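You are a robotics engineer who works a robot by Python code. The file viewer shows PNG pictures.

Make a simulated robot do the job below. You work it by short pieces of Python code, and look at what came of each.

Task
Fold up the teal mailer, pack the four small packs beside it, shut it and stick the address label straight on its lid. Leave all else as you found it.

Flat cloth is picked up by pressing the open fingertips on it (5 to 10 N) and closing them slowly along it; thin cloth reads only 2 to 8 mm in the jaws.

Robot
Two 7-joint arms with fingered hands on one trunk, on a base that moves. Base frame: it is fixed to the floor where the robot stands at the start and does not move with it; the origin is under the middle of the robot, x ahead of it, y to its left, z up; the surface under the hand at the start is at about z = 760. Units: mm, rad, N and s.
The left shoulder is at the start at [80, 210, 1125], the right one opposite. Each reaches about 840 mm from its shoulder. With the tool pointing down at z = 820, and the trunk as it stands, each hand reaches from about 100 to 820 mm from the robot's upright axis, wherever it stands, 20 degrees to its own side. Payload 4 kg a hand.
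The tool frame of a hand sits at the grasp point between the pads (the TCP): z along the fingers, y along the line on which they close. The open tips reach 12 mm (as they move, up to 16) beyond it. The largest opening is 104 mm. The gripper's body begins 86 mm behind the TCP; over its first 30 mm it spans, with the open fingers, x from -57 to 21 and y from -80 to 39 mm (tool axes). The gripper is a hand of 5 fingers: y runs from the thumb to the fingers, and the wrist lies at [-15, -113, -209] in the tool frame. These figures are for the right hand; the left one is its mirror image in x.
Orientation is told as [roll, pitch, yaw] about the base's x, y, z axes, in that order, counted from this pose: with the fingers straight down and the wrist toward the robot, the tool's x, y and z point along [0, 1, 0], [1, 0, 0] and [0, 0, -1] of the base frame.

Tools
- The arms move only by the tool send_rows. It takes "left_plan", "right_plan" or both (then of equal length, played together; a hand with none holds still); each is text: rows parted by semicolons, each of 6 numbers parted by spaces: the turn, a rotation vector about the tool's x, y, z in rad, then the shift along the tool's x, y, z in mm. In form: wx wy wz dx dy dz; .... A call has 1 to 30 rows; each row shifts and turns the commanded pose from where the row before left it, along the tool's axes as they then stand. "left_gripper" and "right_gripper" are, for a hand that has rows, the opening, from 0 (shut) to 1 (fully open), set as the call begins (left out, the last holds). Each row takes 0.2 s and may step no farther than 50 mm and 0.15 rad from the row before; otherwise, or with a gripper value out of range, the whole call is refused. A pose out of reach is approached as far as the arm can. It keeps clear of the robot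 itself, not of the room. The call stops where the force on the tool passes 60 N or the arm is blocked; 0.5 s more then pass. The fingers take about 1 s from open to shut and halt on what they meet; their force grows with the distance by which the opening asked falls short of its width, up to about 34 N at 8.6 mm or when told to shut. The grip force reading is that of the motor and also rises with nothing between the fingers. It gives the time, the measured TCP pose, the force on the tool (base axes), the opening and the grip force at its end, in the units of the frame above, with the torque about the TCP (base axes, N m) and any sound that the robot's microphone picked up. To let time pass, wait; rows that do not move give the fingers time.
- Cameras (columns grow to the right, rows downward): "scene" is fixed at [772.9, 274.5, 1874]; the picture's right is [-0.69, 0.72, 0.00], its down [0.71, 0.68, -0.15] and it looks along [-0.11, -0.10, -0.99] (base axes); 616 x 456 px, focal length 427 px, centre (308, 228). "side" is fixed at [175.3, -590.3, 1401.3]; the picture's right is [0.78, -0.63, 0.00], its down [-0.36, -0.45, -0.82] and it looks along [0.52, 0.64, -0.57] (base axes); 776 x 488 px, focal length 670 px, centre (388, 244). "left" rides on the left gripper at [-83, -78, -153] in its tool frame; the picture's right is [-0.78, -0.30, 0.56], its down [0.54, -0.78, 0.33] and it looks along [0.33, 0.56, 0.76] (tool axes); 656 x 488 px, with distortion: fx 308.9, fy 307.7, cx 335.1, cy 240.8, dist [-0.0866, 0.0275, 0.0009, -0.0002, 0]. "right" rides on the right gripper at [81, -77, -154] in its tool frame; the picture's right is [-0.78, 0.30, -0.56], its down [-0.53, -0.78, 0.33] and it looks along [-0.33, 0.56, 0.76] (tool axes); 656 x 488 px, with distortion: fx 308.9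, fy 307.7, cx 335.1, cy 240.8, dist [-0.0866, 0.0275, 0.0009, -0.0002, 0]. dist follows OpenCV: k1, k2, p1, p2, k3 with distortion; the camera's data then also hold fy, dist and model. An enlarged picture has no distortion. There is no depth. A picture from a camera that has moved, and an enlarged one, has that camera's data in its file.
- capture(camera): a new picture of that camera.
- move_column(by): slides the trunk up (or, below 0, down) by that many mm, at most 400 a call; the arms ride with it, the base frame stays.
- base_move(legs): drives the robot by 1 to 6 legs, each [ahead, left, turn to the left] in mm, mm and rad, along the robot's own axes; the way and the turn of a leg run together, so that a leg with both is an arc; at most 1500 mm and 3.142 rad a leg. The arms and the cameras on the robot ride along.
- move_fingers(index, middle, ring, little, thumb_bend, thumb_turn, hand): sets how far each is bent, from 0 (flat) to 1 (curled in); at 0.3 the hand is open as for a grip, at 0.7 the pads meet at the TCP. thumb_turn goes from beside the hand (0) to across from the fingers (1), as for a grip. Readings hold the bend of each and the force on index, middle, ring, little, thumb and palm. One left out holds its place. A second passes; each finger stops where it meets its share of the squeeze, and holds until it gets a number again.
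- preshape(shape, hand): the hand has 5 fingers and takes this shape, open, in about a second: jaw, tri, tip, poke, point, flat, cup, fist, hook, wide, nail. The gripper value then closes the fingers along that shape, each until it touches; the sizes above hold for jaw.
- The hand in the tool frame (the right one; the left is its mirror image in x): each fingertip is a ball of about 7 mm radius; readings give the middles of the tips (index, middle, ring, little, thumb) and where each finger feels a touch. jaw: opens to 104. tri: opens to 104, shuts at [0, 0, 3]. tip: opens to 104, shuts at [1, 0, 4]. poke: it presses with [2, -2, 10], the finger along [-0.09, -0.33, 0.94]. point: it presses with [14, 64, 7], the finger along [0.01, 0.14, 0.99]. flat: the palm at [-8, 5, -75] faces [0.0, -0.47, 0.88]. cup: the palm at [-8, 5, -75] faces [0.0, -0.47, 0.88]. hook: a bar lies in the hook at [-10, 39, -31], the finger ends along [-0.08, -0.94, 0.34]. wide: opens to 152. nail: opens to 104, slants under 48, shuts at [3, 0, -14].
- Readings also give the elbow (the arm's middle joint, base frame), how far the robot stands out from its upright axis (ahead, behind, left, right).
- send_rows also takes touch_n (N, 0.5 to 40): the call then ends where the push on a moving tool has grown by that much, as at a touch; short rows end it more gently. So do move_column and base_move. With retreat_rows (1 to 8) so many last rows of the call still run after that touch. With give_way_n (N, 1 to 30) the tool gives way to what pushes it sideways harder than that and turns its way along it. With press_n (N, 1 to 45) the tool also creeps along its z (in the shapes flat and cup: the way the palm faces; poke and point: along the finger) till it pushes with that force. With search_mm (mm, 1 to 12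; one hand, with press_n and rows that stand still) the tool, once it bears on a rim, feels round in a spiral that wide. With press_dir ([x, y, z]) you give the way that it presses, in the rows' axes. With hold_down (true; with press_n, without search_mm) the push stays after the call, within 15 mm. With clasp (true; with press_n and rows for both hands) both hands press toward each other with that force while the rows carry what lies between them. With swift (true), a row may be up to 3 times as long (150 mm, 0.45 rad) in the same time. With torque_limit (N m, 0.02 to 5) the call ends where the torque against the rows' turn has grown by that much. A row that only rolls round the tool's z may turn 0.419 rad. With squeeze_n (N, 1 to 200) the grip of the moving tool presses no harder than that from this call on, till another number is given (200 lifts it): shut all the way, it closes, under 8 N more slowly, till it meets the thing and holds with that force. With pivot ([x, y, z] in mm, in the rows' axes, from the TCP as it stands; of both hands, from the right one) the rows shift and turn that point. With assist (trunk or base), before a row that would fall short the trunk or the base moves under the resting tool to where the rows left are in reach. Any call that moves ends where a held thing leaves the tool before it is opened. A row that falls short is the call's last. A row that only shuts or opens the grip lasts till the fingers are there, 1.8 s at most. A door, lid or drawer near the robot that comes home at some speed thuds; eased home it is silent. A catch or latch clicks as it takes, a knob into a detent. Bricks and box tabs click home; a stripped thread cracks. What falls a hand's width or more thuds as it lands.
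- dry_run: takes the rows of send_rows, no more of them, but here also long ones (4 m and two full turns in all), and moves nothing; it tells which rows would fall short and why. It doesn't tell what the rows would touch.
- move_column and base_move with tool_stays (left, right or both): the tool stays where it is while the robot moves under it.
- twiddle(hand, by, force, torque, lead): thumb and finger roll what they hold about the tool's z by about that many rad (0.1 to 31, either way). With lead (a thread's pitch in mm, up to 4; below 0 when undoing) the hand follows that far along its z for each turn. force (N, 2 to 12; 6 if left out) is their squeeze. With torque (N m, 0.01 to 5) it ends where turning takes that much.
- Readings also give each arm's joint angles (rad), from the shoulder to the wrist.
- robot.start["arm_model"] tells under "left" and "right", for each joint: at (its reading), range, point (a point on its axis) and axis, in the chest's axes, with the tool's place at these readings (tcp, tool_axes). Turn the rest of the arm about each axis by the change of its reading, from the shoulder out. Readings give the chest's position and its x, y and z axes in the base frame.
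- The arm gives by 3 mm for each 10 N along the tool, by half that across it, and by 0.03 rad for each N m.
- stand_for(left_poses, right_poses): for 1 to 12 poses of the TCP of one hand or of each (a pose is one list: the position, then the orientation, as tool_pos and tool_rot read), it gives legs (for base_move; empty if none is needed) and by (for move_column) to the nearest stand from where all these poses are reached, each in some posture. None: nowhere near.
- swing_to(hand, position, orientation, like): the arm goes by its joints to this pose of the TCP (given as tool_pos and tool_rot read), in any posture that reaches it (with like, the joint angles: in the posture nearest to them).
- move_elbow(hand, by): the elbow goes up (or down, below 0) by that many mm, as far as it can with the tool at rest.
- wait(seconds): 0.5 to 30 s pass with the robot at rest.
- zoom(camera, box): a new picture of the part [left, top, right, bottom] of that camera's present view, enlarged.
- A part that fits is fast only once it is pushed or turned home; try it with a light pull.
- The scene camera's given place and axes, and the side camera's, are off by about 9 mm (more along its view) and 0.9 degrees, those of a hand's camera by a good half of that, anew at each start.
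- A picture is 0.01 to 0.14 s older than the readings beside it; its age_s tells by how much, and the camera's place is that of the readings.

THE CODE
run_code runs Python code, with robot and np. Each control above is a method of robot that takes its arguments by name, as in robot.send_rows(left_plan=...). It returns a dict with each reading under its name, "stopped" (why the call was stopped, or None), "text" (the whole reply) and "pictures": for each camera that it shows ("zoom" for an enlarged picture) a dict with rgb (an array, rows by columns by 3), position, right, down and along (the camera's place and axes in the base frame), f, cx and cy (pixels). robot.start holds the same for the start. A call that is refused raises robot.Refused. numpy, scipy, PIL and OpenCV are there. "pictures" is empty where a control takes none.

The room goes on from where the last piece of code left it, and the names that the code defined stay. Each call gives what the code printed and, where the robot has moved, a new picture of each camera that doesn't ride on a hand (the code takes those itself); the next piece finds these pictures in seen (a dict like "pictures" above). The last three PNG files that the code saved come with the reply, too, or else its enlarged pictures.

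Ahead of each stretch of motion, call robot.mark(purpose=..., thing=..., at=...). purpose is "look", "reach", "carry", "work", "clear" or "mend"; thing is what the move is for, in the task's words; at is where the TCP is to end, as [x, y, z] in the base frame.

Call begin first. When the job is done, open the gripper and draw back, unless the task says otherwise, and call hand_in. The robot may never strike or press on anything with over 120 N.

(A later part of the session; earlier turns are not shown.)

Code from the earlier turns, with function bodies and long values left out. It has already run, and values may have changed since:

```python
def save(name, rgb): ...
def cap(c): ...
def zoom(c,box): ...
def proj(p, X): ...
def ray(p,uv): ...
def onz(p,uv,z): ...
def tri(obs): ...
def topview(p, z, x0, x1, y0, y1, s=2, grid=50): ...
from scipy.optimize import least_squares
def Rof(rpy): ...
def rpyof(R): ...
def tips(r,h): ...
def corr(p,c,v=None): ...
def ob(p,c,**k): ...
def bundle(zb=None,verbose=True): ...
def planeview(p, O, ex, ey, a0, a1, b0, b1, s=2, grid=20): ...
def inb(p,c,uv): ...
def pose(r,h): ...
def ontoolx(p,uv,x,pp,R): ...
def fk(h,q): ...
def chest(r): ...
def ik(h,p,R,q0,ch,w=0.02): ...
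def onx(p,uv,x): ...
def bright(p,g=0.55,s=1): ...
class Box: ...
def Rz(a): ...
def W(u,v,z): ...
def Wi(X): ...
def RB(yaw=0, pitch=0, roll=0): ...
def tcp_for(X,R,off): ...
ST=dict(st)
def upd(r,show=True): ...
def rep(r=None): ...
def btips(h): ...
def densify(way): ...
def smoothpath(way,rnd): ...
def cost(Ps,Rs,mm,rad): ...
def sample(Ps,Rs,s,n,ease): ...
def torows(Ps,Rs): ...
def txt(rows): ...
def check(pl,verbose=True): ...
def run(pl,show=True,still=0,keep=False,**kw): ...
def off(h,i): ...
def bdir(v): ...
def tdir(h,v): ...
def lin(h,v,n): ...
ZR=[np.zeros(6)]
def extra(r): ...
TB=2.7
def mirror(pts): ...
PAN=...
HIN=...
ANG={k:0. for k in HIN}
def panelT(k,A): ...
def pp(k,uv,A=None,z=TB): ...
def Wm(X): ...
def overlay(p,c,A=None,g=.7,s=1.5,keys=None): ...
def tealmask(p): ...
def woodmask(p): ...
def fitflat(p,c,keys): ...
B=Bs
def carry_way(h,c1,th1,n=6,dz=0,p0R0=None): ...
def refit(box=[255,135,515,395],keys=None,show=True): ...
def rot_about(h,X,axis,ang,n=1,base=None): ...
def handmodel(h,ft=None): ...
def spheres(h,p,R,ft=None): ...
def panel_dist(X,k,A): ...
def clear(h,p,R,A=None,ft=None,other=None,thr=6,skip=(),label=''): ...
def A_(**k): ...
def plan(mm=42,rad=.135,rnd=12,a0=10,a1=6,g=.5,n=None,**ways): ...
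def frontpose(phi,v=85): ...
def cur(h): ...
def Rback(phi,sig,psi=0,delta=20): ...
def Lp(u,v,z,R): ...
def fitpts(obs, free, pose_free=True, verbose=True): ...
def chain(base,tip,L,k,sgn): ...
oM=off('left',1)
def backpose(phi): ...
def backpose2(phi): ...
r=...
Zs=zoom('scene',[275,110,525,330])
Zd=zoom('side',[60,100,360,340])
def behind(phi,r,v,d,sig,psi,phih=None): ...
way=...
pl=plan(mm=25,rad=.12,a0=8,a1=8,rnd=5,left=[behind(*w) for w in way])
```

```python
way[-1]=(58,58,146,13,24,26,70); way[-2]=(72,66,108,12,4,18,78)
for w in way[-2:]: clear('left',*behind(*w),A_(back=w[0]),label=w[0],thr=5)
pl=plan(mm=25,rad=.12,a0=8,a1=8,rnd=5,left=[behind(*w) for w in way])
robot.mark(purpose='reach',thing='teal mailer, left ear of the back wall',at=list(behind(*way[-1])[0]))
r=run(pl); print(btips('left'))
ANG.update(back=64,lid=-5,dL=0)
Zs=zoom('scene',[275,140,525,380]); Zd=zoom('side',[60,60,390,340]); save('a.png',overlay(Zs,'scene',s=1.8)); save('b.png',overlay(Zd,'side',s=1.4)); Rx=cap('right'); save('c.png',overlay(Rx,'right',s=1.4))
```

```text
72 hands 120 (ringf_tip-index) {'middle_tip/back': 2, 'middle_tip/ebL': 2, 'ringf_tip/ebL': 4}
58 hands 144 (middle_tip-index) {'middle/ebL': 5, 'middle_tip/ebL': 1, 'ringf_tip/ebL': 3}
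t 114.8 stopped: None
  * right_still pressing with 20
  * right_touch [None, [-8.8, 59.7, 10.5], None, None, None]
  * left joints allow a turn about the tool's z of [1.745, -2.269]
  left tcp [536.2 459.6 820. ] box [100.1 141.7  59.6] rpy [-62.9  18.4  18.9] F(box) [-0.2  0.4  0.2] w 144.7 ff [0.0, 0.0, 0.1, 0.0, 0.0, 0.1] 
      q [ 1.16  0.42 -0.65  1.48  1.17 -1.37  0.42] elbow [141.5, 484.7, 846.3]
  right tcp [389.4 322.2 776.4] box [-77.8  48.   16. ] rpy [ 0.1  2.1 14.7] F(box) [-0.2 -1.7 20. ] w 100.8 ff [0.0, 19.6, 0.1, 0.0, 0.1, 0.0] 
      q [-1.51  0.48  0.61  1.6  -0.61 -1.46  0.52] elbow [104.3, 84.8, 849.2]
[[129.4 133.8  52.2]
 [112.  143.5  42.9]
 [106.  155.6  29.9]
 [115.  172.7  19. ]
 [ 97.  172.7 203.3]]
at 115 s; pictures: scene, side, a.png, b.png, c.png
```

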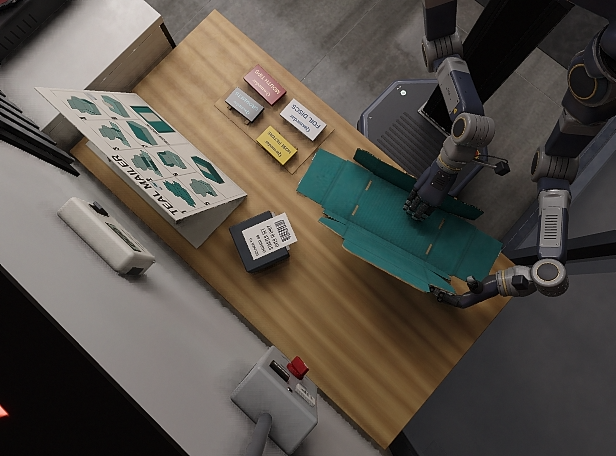

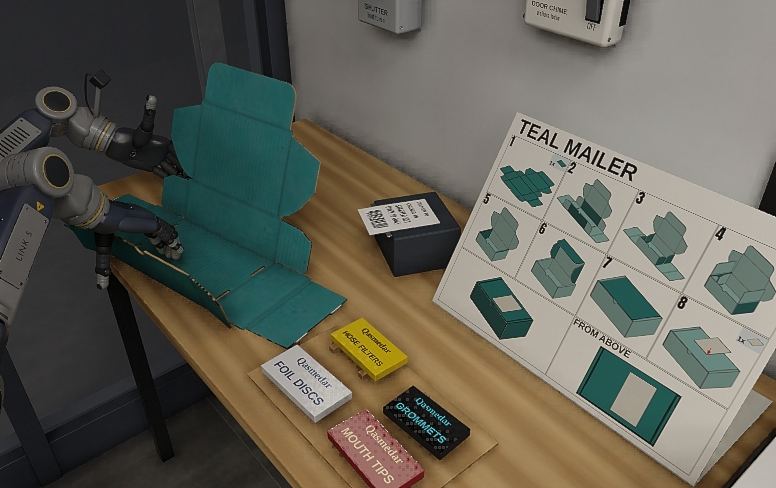

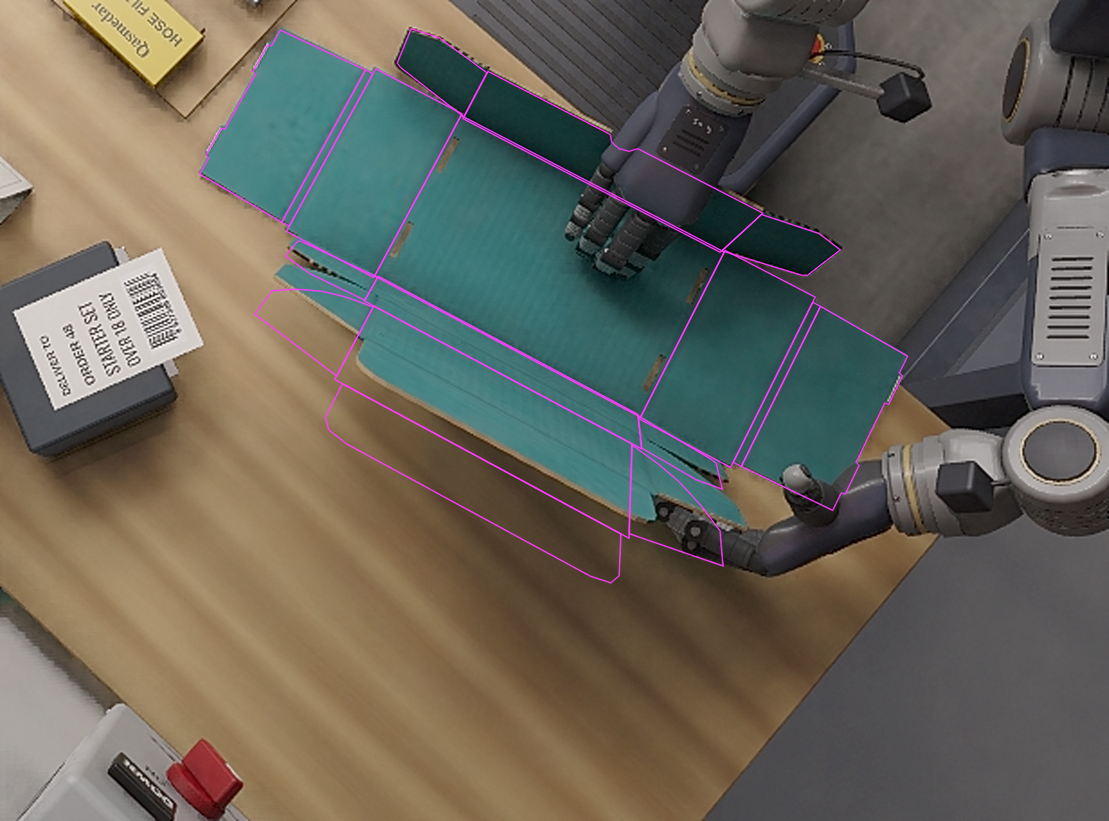

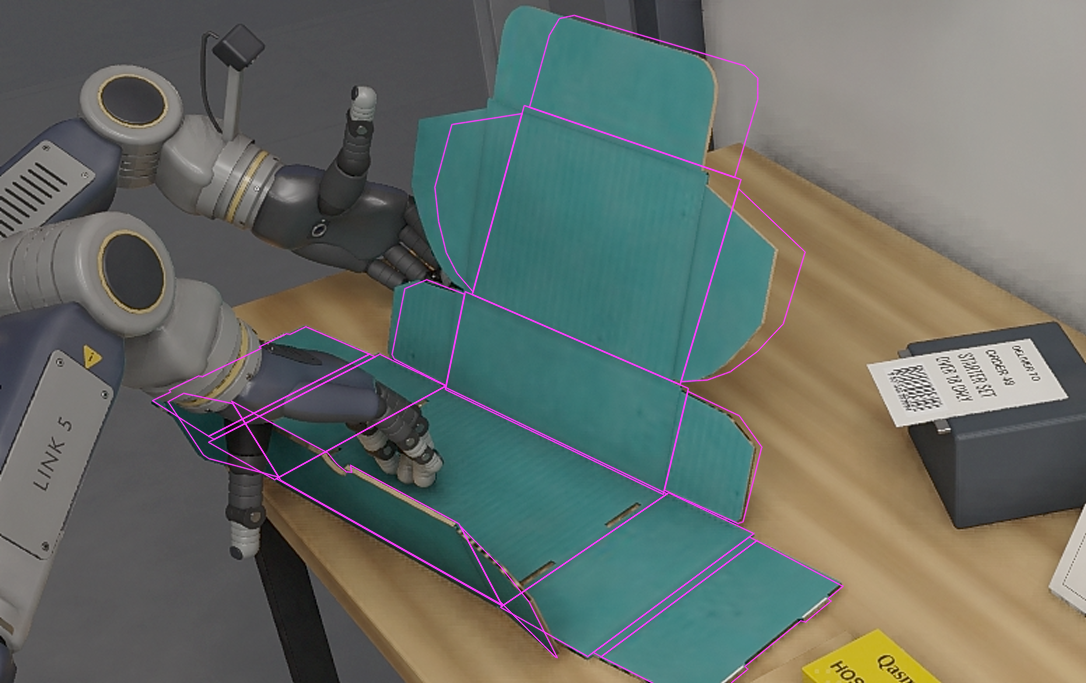

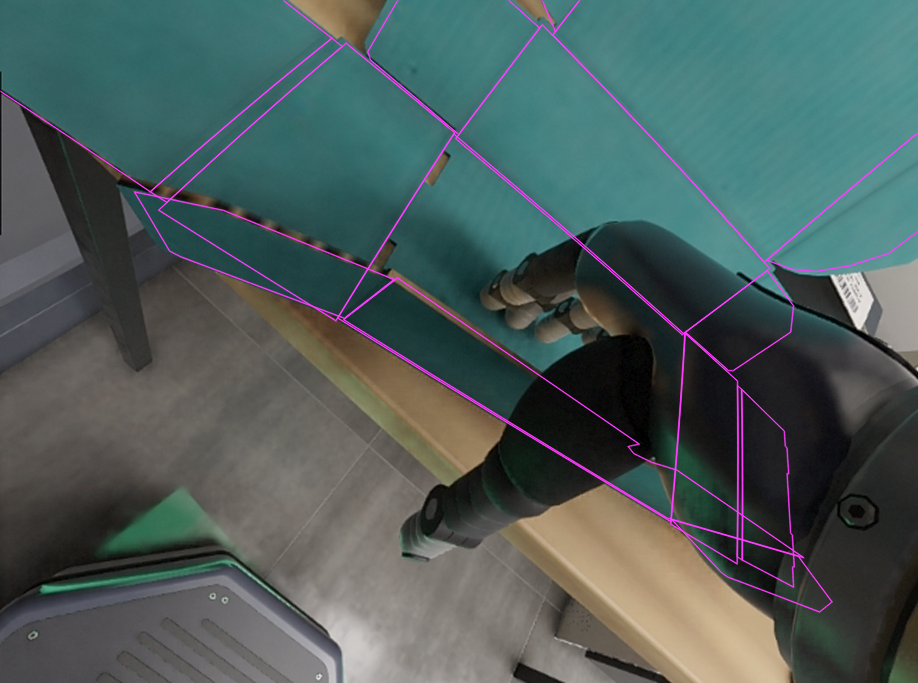

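```python
from scipy.optimize import minimize
ANG.update(back=65,lid=5,dL=3,dR=0,ebL=0,ebR=0)
def pdist(Q,k):
    poly=np.array(PAN[k],float); a=poly; b=np.roll(poly,-1,0); ab=b-a
    t=np.clip(((Q[:,None,:2]-a)*ab).sum(-1)/(ab*ab).sum(-1),0,1); d=np.linalg.norm(Q[:,None,:2]-a-t[...,None]*ab,axis=-1).min(1)
    y=Q[:,1,None]; x=Q[:,0,None]
    with np.errstate(all='ignore'): ins=(((a[:,1]>y)!=(b[:,1]>y))&(x<a[:,0]+(y-a[:,1])*ab[:,0]/ab[:,1])).sum(1)%2==1
    return np.hypot(np.where(ins,0,d),Q[:,2]-TB/2)-TB/2
def panel_dist(X,k,A):
    Rk,tk=panelT(k,A); return pdist((Wi(X)-tk)@Rk,k)
def simulate(h,way,wall,ear,rest,ft=None,every=12,extra=(),rnd=5):
    Ps,Rs=smoothpath([cur(h)]+way if way[0] is not None else way[1:],rnd); Rs=Rs.as_matrix(); x=np.array([ANG[wall],ANG[ear]],float); emax=x[1]
    idx=list(range(0,len(Ps),3))+[len(Ps)-1]
    for n,i in enumerate(idx):
        X,rr,N=spheres(h,Ps[i],Rs[i],ft)
        def res(x):
            A=A_(**{wall:x[0],ear:x[1]}); pen=np.concatenate([np.minimum(0,panel_dist(X,k,A)-rr) for k in (wall,ear)+tuple(extra)])
            return np.r_[pen*30,np.sqrt(3.5)*(x[0]-rest),np.sqrt(60/max(30,emax/2))*(x[1]-emax/2),20*max(0,x[0]-92),20*max(0,x[1]-178)]
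        x=least_squares(res,x,diff_step=1e-3,max_nfev=25).x; emax=max(emax,x[1])
        if n%every==0 or i==idx[-1]: clear(h,Ps[i],Rs[i],A_(**{wall:x[0],ear:x[1]}),ft=ft,thr=2,label='%s wall %d ear %d |'%(Wi(Ps[i]).round(),x[0],x[1]))
    return x,emax
def pad(u,v,z,sig,psi,ph=90): R=Rback(ph,sig,psi); return tcp_for(W(u,v,z),R,oM),R
wayE=[pad(100,160,46,24,26,78),pad(80,162,47,24,26,85),pad(55,158,47,22,26),pad(34,140,47,16,26),pad(26,112,47,10,26),pad(36,80,47,10,26),pad(52,52,47,12,26),pad(68,36,46,14,26),pad(84,32,45,16,26,85)]
simulate('left',wayE,'back','ebL',65,every=7,extra=('lid','dL'))
```

```text
[100. 142.  60.] wall 65 ear 0 | hands 143 (middle_tip-index) {}
[ 93. 148.  60.] wall 65 ear 0 | hands 143 (middle_tip-index) {}
[ 87. 155.  61.] wall 65 ear 0 | hands 142 (middle_tip-index) {'middle_tip/ebL': 0, 'ringf_tip/ebL': 2}
[ 77. 158.  61.] wall 67 ear 8 | hands 138 (middle_tip-index) {'middle_tip/ebL': 0}
[ 66. 159.  60.] wall 69 ear 17 | hands 131 (middle_tip-index) {'middle_tip/ebL': 0}
[ 48. 157.  60.] wall 70 ear 33 | hands 118 (middle_tip-index) {'index_tip/ebL': 1, 'middle_tip/ebL': 0}
[ 31. 151.  59.] wall 80 ear 46 | hands 103 (middle_tip-index) {'index_tip/ebL': 0, 'middle_tip/ebL': 0}
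[ 19. 141.  60.] wall 69 ear 75 | hands 87 (middle_tip-index) {'index_tip/ebL': 0}
[ 13. 126.  60.] wall 63 ear 95 | hands 70 (middle_tip-index) {'index_tip/ebL': 0}
[ 11. 110.  61.] wall 61 ear 112 | hands 55 (middle_tip-index) {'index_tip/ebL': 0}
[16. 90. 61.] wall 58 ear 129 | hands 47 (middle_tip-index) {'index_tip/ebL': 0}
[24. 71. 61.] wall 52 ear 139 | hands 48 (middle_tip-index) {'index/ebL': 0, 'index_tip/ebL': 0}
[35. 53. 60.] wall 51 ear 161 | hands 53 (middle_tip-middle) {'little/ebL': 0, 'little_tip/ebL': 0}
[49. 38. 59.] wall 42 ear 178 | hands 54 (thenar-index) {'little/back': 1, 'little/ebL': 0, 'little_tip/ebL': 2}
[62. 33. 59.] wall 28 ear 178 | hands 59 (thenar-index) {'little/back': 1, 'little_tip/back': 2, 'little/ebL': 0, 'little_tip/ebL': 0}
[68. 31. 59.] wall 23 ear 178 | hands 63 (thenar-index) {'little/back': 1, 'little_tip/back': 1, 'little/ebL': 0, 'little_tip/ebL': 0}
[68. 31. 59.] wall 23 ear 178 | hands 63 (thenar-index) {'little/back': 1, 'little_tip/back': 1, 'little/ebL': 0, 'little_tip/ebL': 0}
at 115 s; pictures: none, as the robot has not moved
```

```python
wayE=wayE[:7]+[pad(64,42,46,13,26)]
robot.mark(purpose='work',thing='teal mailer, left ear of the back wall',at=list(wayE[-1][0]))
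pl=plan(mm=16,a0=8,a1=5,rnd=5,left=wayE); check(pl)
r=run(pl,keep=True); print(btips('left'))
ANG.update(back=48,ebL=170)
Zs=zoom('scene',[340,170,525,330]); Zd=zoom('side',[100,120,330,300]); save('a.png',overlay(Zs,'scene',s=1.6)); save('b.png',overlay(Zd,'side',s=1.3)); Rx=cap('right'); save('c.png',overlay(Rx,'right',s=1.4))
```

```text
left 15 rows; max err 0.0 0.0 elbow ymax 485.0 wrist ymax 621.0 elbow zmin 825.0 q end [ 1.04  0.12 -0.59  1.66  1.16 -1.28  0.11]
every row is in reach
left fingertips at the last pose, as now bent (base frame): [[543.0, 345.0, 819.0], [527.0, 354.0, 807.0], [524.0, 365.0, 792.0], [534.0, 384.0, 784.0], [466.0, 378.0, 957.0]]
t 118.3 stopped: None
  * left_touch [None, None, None, [48.6, 36.1, -12.9], None]
  * right_still pressing with 20
  * right_touch [None, [-9.1, 60.2, 12.0], None, None, None]
  * left joints allow a turn about the tool's z of [2.618, -3.142]
  left tcp [510.6 348.3 819.6] box [46.  41.2 59.2] rpy [-63.8   2.9   9.4] F(box) [-2.4 -0.2  0.6] w 144.7 ff [0.0, 0.1, 0.1, 2.1, 0.0, 0.1] 
      q [ 1.12  0.12 -0.68  1.68  1.16 -1.27  0.11] elbow [105.7, 404.8, 825.2]
  right tcp [389.  322.1 776.6] box [-78.2  48.   16.2] rpy [ 0.   1.9 14.7] F(box) [ 1.  -1.2 20.3] w 102.0 ff [0.0, 19.5, 0.0, 0.0, 0.1, 0.0] 
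      q [-1.51  0.48  0.61  1.6  -0.61 -1.46  0.52] elbow [104.3, 84.8, 849.2]
[[ 74.5  28.5  59.9]
 [ 63.4  41.3  46.9]
 [ 61.7  52.6  32.2]
 [ 76.3  69.2  22.7]
 [  9.9  78.4 196.8]]
at 118 s; pictures: scene, side, a.png, b.png, c.png
```

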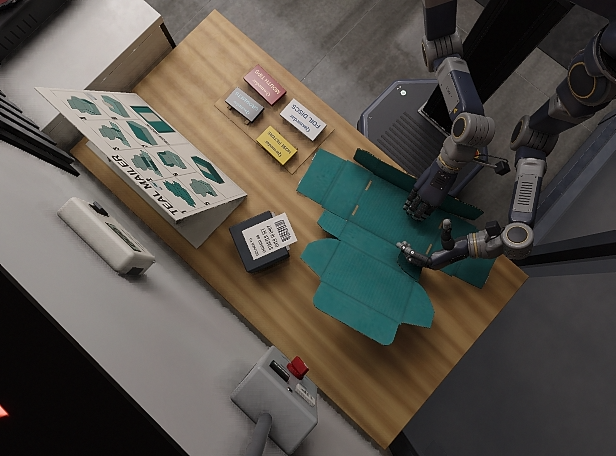

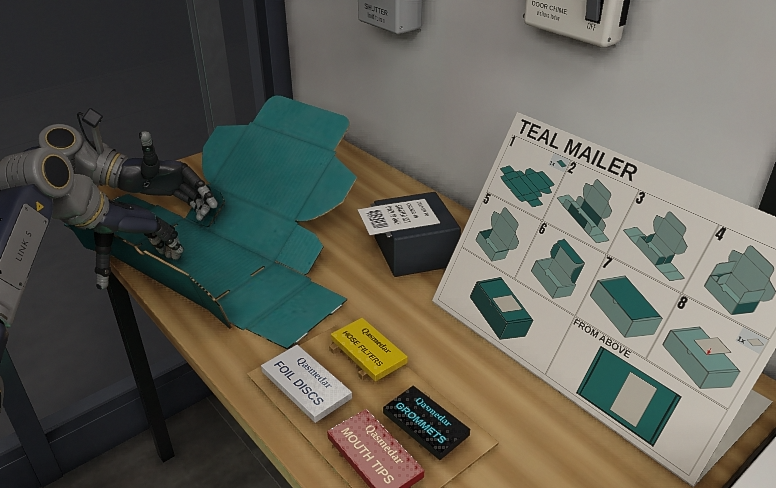

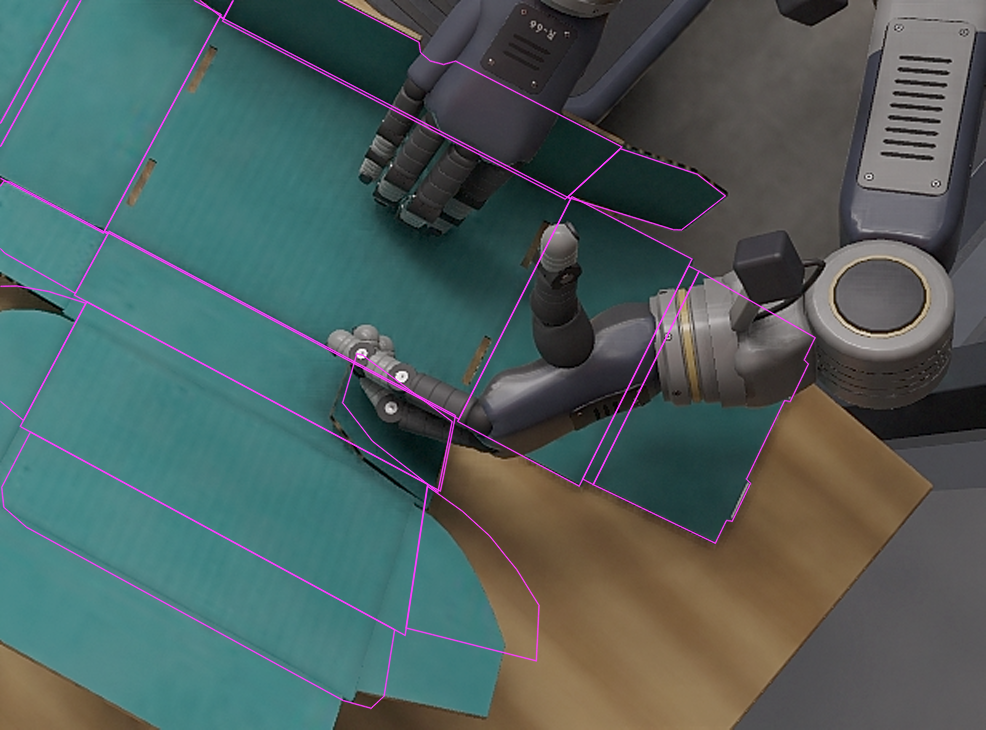

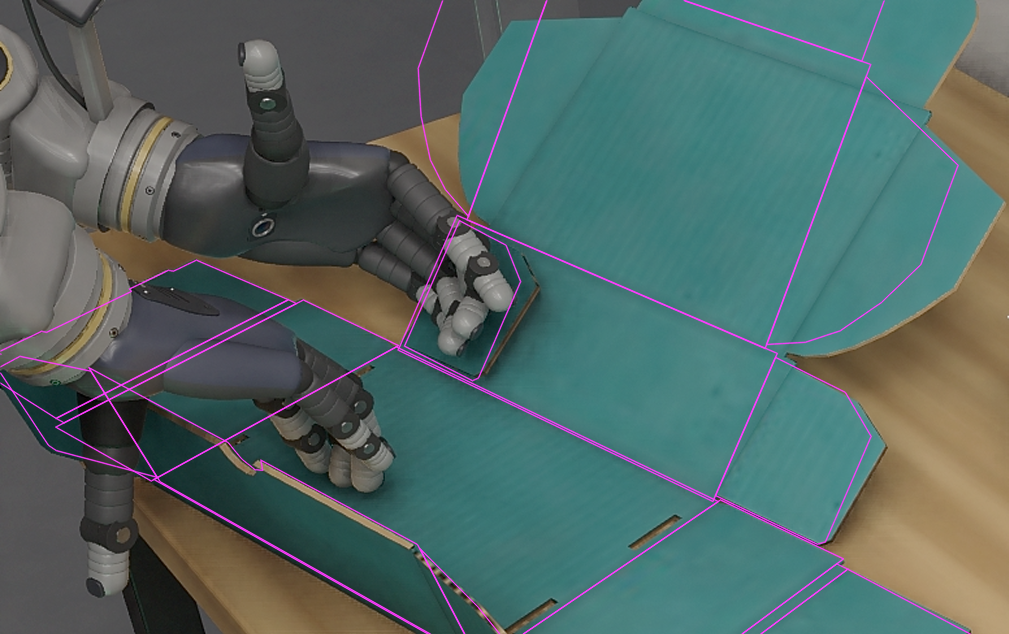

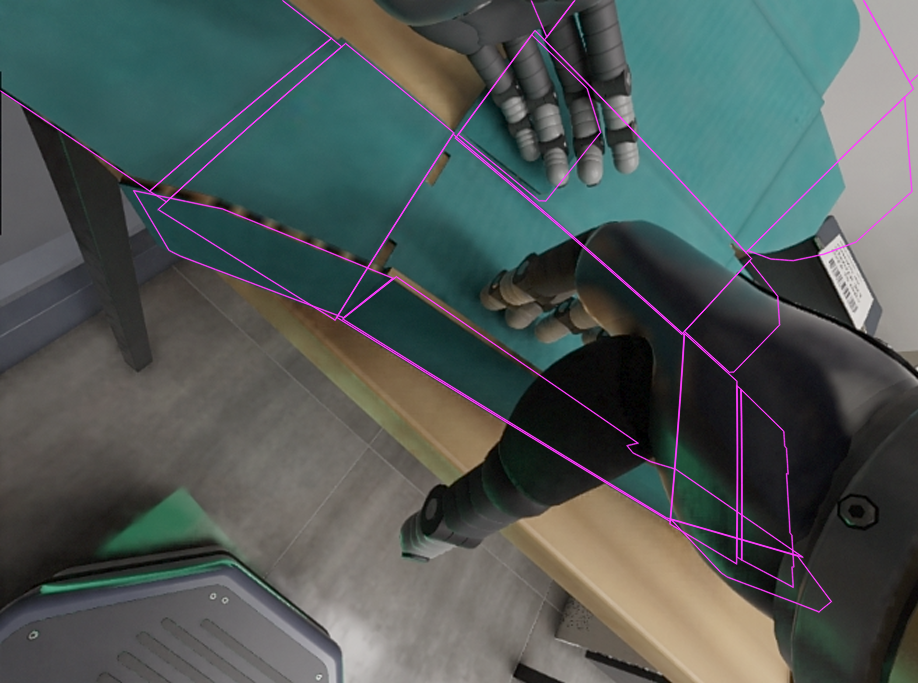

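```python
ANG.update(back=65,ebL=84,front=76,efL=-12)
def dn(u,v,z,yaw=-85,pit=18,roll=0): R=RB(yaw,pit,roll); return tcp_for(W(u,v,z),R,oM),R
H2=(W(-76,-45,16),RB(0,-3))
exitway=[pad(40,58,47,10,26),pad(16,100,52,8,28),pad(5,150,70,6,35)]
pre=[dn(-70,185,105,-70,22),dn(-150,172,100),dn(-152,166,42)]
wayF=[dn(-125,166,40),dn(-90,165,40),dn(-58,152,40),dn(-38,128,40),dn(-30,100,40),dn(-38,75,40),dn(-52,62,40),dn(-70,58,40)]
_pose=dict(ST)
ST['right_tool_pos']=list(H2[0])
simulate('left',[None]+[pre[-1]]+wayF,'front','efL',76,every=7)
for i,w in enumerate(exitway+pre): clear('left',*w,label=i,thr=4)
ST.update(_pose)
clear('right',*H2,skip=('base',))
```

```text
[-165.  183.   40.] wall 76 ear -5 | hands 114 (middle-cam) {}
[-145.  183.   39.] wall 76 ear 0 | hands 116 (middle-cam) {'little/efL': 1}
[-125.  182.   38.] wall 82 ear 14 | hands 119 (middle-cam) {'little/efL': 0}
[-104.  181.   38.] wall 91 ear 24 | hands 122 (index-cam) {'little/efL': 0, 'little_tip/efL': 1}
[-85. 174.  38.] wall 89 ear 47 | hands 121 (index-cam) {'little/efL': 0, 'little_tip/efL': 1}
[-68. 164.  38.] wall 86 ear 65 | hands 121 (index-cam) {'ringf/efL': 1, 'little/efL': 0, 'little_tip/efL': 0}
[-55. 149.  38.] wall 72 ear 96 | hands 116 (index-cam) {'index/efL': 0, 'index_tip/efL': 2}
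[-47. 130.  38.] wall 67 ear 122 | hands 108 (index-cam) {'index/efL': 0, 'index_tip/efL': 0}
[-46. 110.  38.] wall 67 ear 141 | hands 96 (middle-index) {'index/efL': 1, 'index_tip/efL': 0}
[-53.  92.  38.] wall 67 ear 158 | hands 77 (middle-index) {'index/efL': 2, 'index_tip/efL': 0}
[-68.  79.  38.] wall 76 ear 85 | hands 64 (palm-cam) {'index/front': 1, 'index_tip/front': 1}
[-83.  75.  38.] wall 56 ear 85 | hands 52 (palm-cam) {'index_tip/front': 0}
0 hands 94 (index_tip-index) {'palm/ebL': 4, 'index/ebL': 3, 'middle/ebL': -9, 'ringf/ebL': -9, 'little/ebL': -10}
1 hands 116 (index_tip-index) {'index/ebL': -8, 'middle/ebL': -10, 'ringf/ebL': -9, 'ringf_tip/ebL': -3, 'little_tip/ebL': 3}
2 hands 147 (thumb_tip-cam) {}
3 hands 118 (index-cam) {}
4 hands 93 (middle-cam) {}
5 hands 114 (middle-cam) {}
 hands 98 (index-middle_tip) {'index_tip/table': 3, 'middle_tip/table': 1}
at 118 s; pictures: none, as the robot has not moved
```

```python
wayF=[dn(-125,166,40),dn(-90,165,40),dn(-58,152,40),dn(-38,130,40),dn(-31,106,40),dn(-40,91,40),dn(-56,85,40),dn(-71,84,40)]
ST['right_tool_pos']=list(H2[0]); simulate('left',[None]+wayF[3:],'front','efL',76,every=1000) if False else None; ST.update(_pose)
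exitway=[pad(48,56,47,11,26),pad(32,82,47,10,26),pad(20,116,50,10,27),pad(8,152,66,8,33)]
pr,Rr=cur('right')
wr=[(pr+[0,0,14],Rr),(W(-76,30,27),RB(0,-3)),(W(-76,-45,25),RB(0,-3)),(W(-76,-45,18),RB(0,-3))]
robot.mark(purpose='reach',thing='teal mailer, left ear of the front wall',at=list(pre[-1][0]))
r=run(plan(mm=25,a0=8,a1=22,rnd=5,left=exitway),show=False,keep=True)
pl=plan(a0=16,rnd=8,left=pre,right=wr); check(pl)
r=run(pl,show=False)
r=upd(robot.send_rows(right_plan=txt(ZR*2),press_n=14,hold_down=True)); print(btips('left'),btips('right'))
Zs=zoom('scene',[290,140,525,330]); Zd=zoom('side',[60,100,360,340]); save('a.png',overlay(Zs,'scene',s=1.6)); save('b.png',overlay(Zd,'side',s=1.3)); Rx=cap('right'); save('c.png',overlay(Rx,'right',s=1.4))
```

```text
left 17 rows; max err 17.9 0.32 elbow ymax 536.0 wrist ymax 626.0 elbow zmin 830.0 q end [ 1.87  0.56 -1.41  1.84  1.53 -2.01 -1.24]
right 17 rows; max err 0.0 0.0 elbow ymax 89.0 wrist ymax 282.0 elbow zmin 834.0 q end [-1.2   0.29  0.44  1.8  -0.38 -1.52  0.38]
left hand would fall short: row 12, 13, 14, 15, 16 (row 12: joint 1, 6 at its end (1 is at the shoulder); short by 21.0 mm and 0.087 rad; another posture of the arm reaches the last pose; with assist the robot looks for a place from which the rows are in reach)
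left fingertips at the last pose, as now bent (base frame): [[274.0, 399.0, 801.0], [286.0, 416.0, 801.0], [301.0, 427.0, 804.0], [318.0, 421.0, 820.0], [143.0, 460.0, 870.0]]
right fingertips at the last pose, as now bent (base frame): [[466.0, 251.0, 766.0], [471.0, 235.0, 766.0], [476.0, 219.0, 770.0], [480.0, 204.0, 788.0], [357.0, 215.0, 775.0]]
t 123.7 stopped: None
  * left_mean force [-0.06, 0.1, 0.24]
  * right_mean force [-0.6, -0.74, 6.47]
  * right_still pressing with 14
  * right_touch [None, [-8.2, 59.6, 11.3], None, None, None]
  * right joints allow a turn about the tool's z of [2.793, -3.84]
  left tcp [334.8 461.  861.4] box [-93.8 196.3 101. ] rpy [ -1.  -21.5 -55.2] F(box) [0.  0.9 0.2] w 144.7 ff [0.1, 0.0, 0.1, 0.0, 0.1, 0.0] 
      q [ 1.84  0.3  -0.91  1.98  1.46 -2.02 -1.13] elbow [72.8, 449.6, 834.7]
  right tcp [410.7 241.2 776.3] box [-78.7 -35.7  15.9] rpy [-0.5  2.6 15.4] F(box) [-2.1 -0.5 11.5] w 101.1 ff [0.0, 11.7, 0.1, 0.0, 0.1, 0.0] 
      q [-1.42  0.32  0.67  1.8  -0.46 -1.49  0.36] elbow [107.0, 42.0, 836.0]
[[ -89.7  165.6  104.8]
 [ -77.4  183.1  104.3]
 [ -60.9  192.5  105.8]
 [ -44.8  188.1  122.9]
 [-218.7  233.7  169. ]] [[ -21.3  -29.5   10.9]
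 [ -21.5  -46.1   10.3]
 [ -20.9  -64.    14.1]
 [ -22.1  -78.5   31.1]
 [-137.4  -35.4   16.7]]
at 124 s; pictures: scene, side, a.png, b.png, c.png
```

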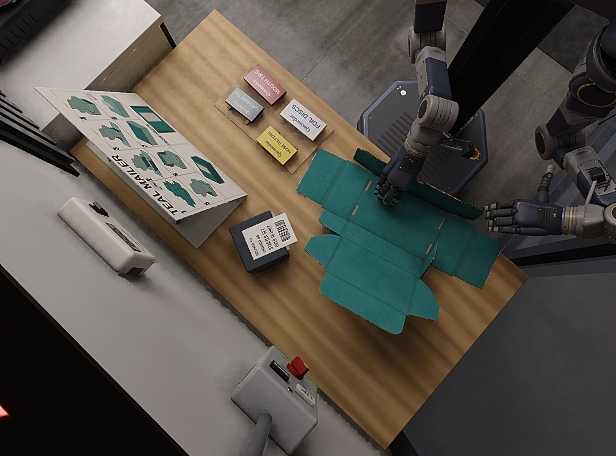

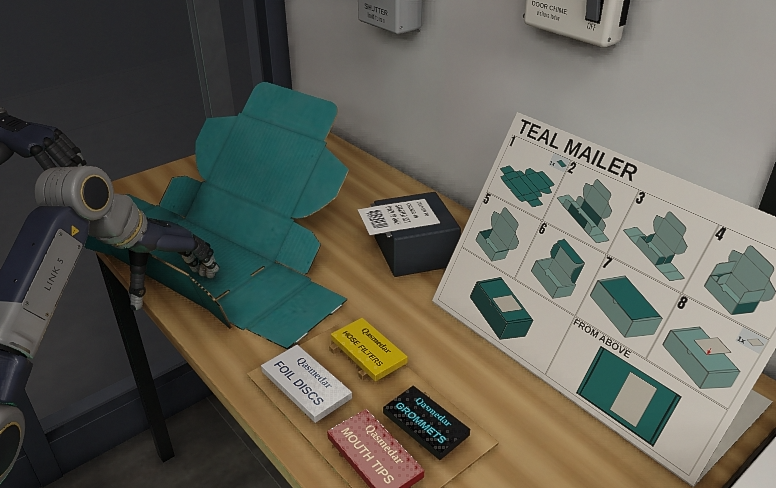

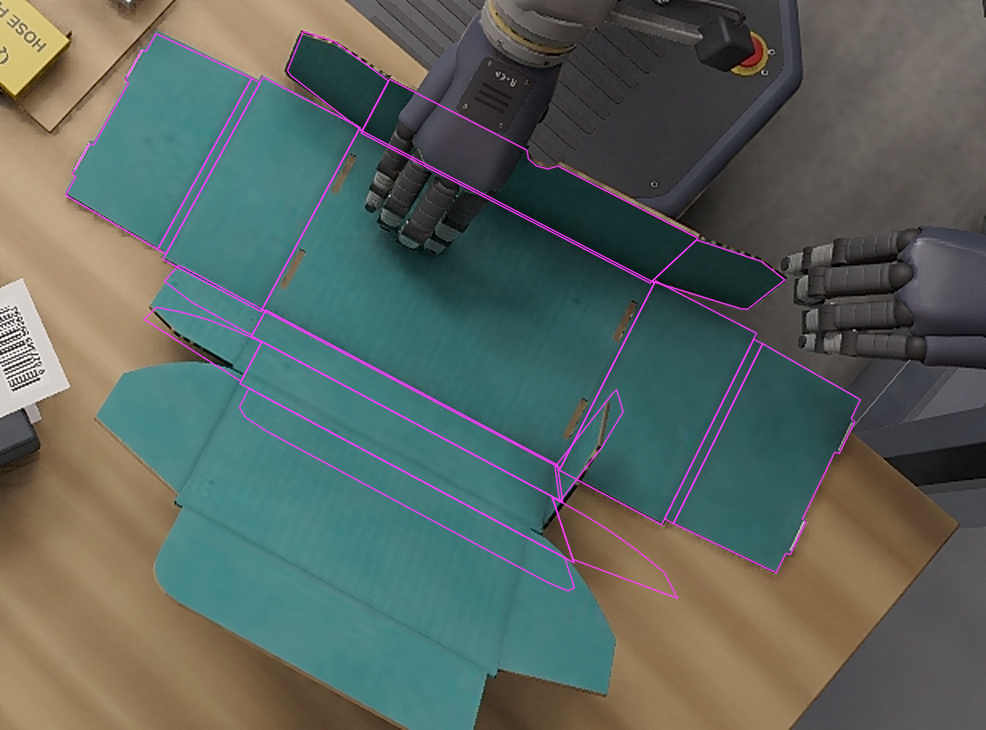

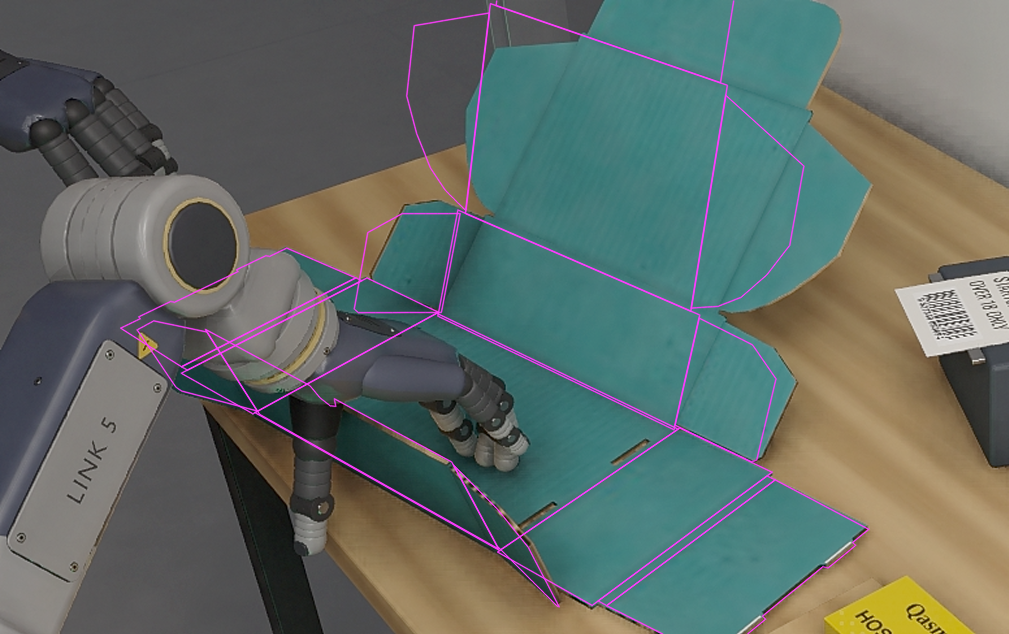

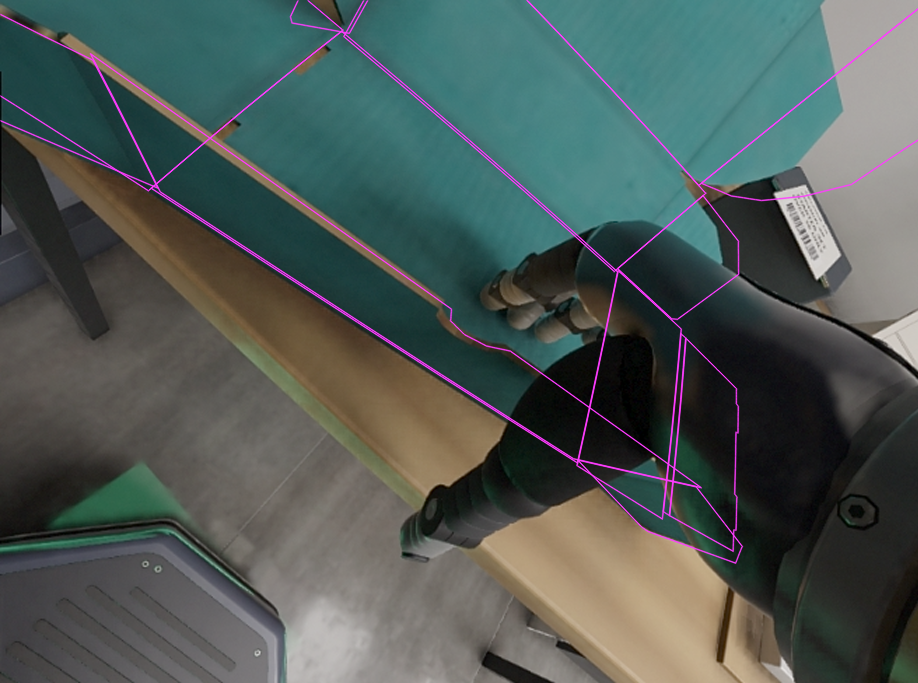

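```python
print(ANG)
print(B)
print(PAN.keys() if hasattr(PAN,'keys') else PAN)
print(HIN)
ps=cap('scene'); pd=cap('side')
save(ps['rgb'],'a.png') if False else None
```

```text
{'front': 76, 'back': 65, 'lid': 5, 'tuck': 0.0, 'efL': -12, 'ebL': 84, 'dL': 3, 'oL': 0.0, 'sL': 0.0, 'iL': 0.0, 'efR': -12, 'ebR': 0, 'dR': 0, 'oR': 0.0, 'sR': 0.0, 'iR': 0.0}
<Box object at 0x7fb1b532dbd0>
dict_keys(['base', 'front', 'back', 'lid', 'tuck', 'efL', 'ebL', 'dL', 'oL', 'sL', 'iL', 'efR', 'ebR', 'dR', 'oR', 'sR', 'iR'])
{'front': ('base', (-71.5, 0), (0, 1, 0)), 'back': ('base', (71.5, 0), (0, -1, 0)), 'lid': ('back', (146, 0), (0, -1, 0)), 'tuck': ('lid', (286, 0), (0, -1, 0)), 'efL': ('front', (0, 110), (1, 0, 0)), 'ebL': ('back', (0, 110), (1, 0, 0)), 'dL': ('lid', (0, 102.5), (1, 0, 0)), 'oL': ('base', (0, 112.5), (1, 0, 0)), 'sL': ('oL', (0, 188), (1, 0, 0)), 'iL': ('sL', (0, 194.5), (1, 0, 0)), 'efR': ('front', (0, -110), (-1, 0, 0)), 'ebR': ('back', (0, -110), (-1, 0, 0)), 'dR': ('lid', (0, -102.5), (-1, 0, 0)), 'oR': ('base', (0, -112.5), (-1, 0, 0)), 'sR': ('oR', (0, -188), (-1, 0, 0)), 'iR': ('sR', (0, -194.5), (-1, 0, 0))}
at 124 s; pictures: none, as the robot has not moved
```

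```python
save('a.png',zoom('scene',[235,115,535,415])['rgb'])
save('b.png',cap('side')['rgb'])
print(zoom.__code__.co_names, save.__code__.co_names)
print(btips('left'),btips('right'))
```

```text
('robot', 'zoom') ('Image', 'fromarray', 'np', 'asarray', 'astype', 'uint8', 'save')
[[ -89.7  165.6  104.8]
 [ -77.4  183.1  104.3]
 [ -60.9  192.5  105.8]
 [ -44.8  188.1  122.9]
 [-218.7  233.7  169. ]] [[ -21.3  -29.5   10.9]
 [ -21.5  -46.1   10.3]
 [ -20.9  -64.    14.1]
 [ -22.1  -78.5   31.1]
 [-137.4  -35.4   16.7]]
at 124 s; pictures: a.png, b.png
```

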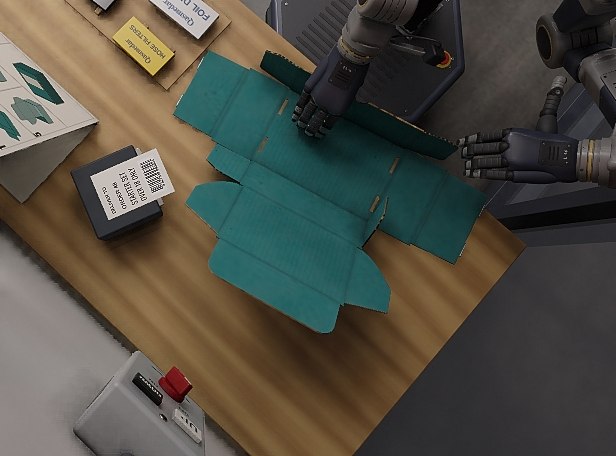

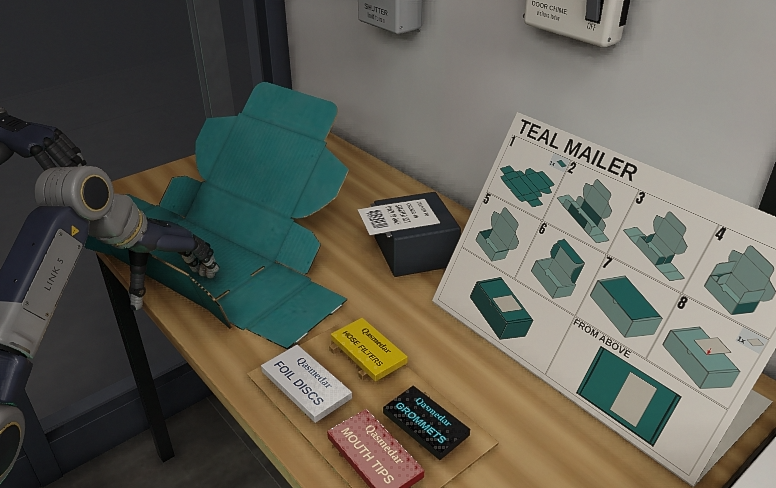

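```python
ANG['back']=50
refit(keys=['front','back','lid','ebL','efL','efR','ebR','dL','dR','tuck'])
print(ANG, B.c, np.degrees(B.th))
save('a.png',overlay(cap('side'),'side',s=1.5))
```

```text
fit [461.1 294.9] 16.27 median 16.84 1590
{'front': 76, 'back': 50, 'lid': 5, 'tuck': 0.0, 'efL': -12, 'ebL': 84, 'dL': 3, 'oL': 0.0, 'sL': 0.0, 'iL': 0.0, 'efR': -12, 'ebR': 0, 'dR': 0, 'oR': 0.0, 'sR': 0.0, 'iR': 0.0} [461.06 294.95 760.45] 16.26833791924147
at 124 s; pictures: a.png
```

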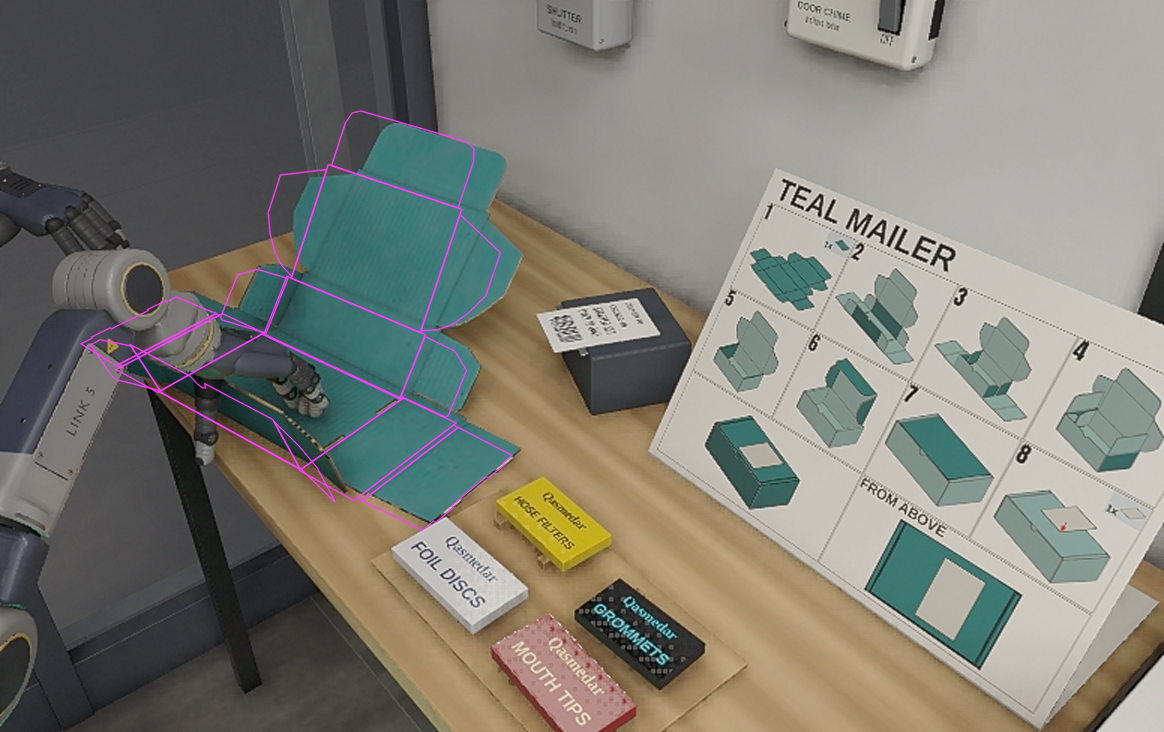

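```python
B.c=np.array([477.1,296.4,760.45]); B.th=np.radians(15.3)
ANG.update(back=48,lid=2)
save('a.png',overlay(cap('side'),'side',s=1.5))
save('b.png',overlay(zoom('scene',[235,115,535,415]),'scene',s=1.8))
import dis
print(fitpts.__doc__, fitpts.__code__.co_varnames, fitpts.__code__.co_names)
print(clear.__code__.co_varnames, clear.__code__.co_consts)
```

```text
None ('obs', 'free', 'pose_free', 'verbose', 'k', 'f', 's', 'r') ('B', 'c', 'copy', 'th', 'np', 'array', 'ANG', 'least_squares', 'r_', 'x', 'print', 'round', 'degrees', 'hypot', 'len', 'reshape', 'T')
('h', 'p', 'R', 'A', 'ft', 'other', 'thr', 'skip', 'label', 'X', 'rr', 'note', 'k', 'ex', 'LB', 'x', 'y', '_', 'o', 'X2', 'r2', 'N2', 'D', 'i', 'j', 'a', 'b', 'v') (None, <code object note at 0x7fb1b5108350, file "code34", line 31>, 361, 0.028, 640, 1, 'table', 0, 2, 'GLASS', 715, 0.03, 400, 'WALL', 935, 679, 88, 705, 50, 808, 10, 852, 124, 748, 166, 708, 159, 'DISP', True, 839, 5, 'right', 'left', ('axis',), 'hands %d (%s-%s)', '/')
at 124 s; pictures: a.png, b.png
```

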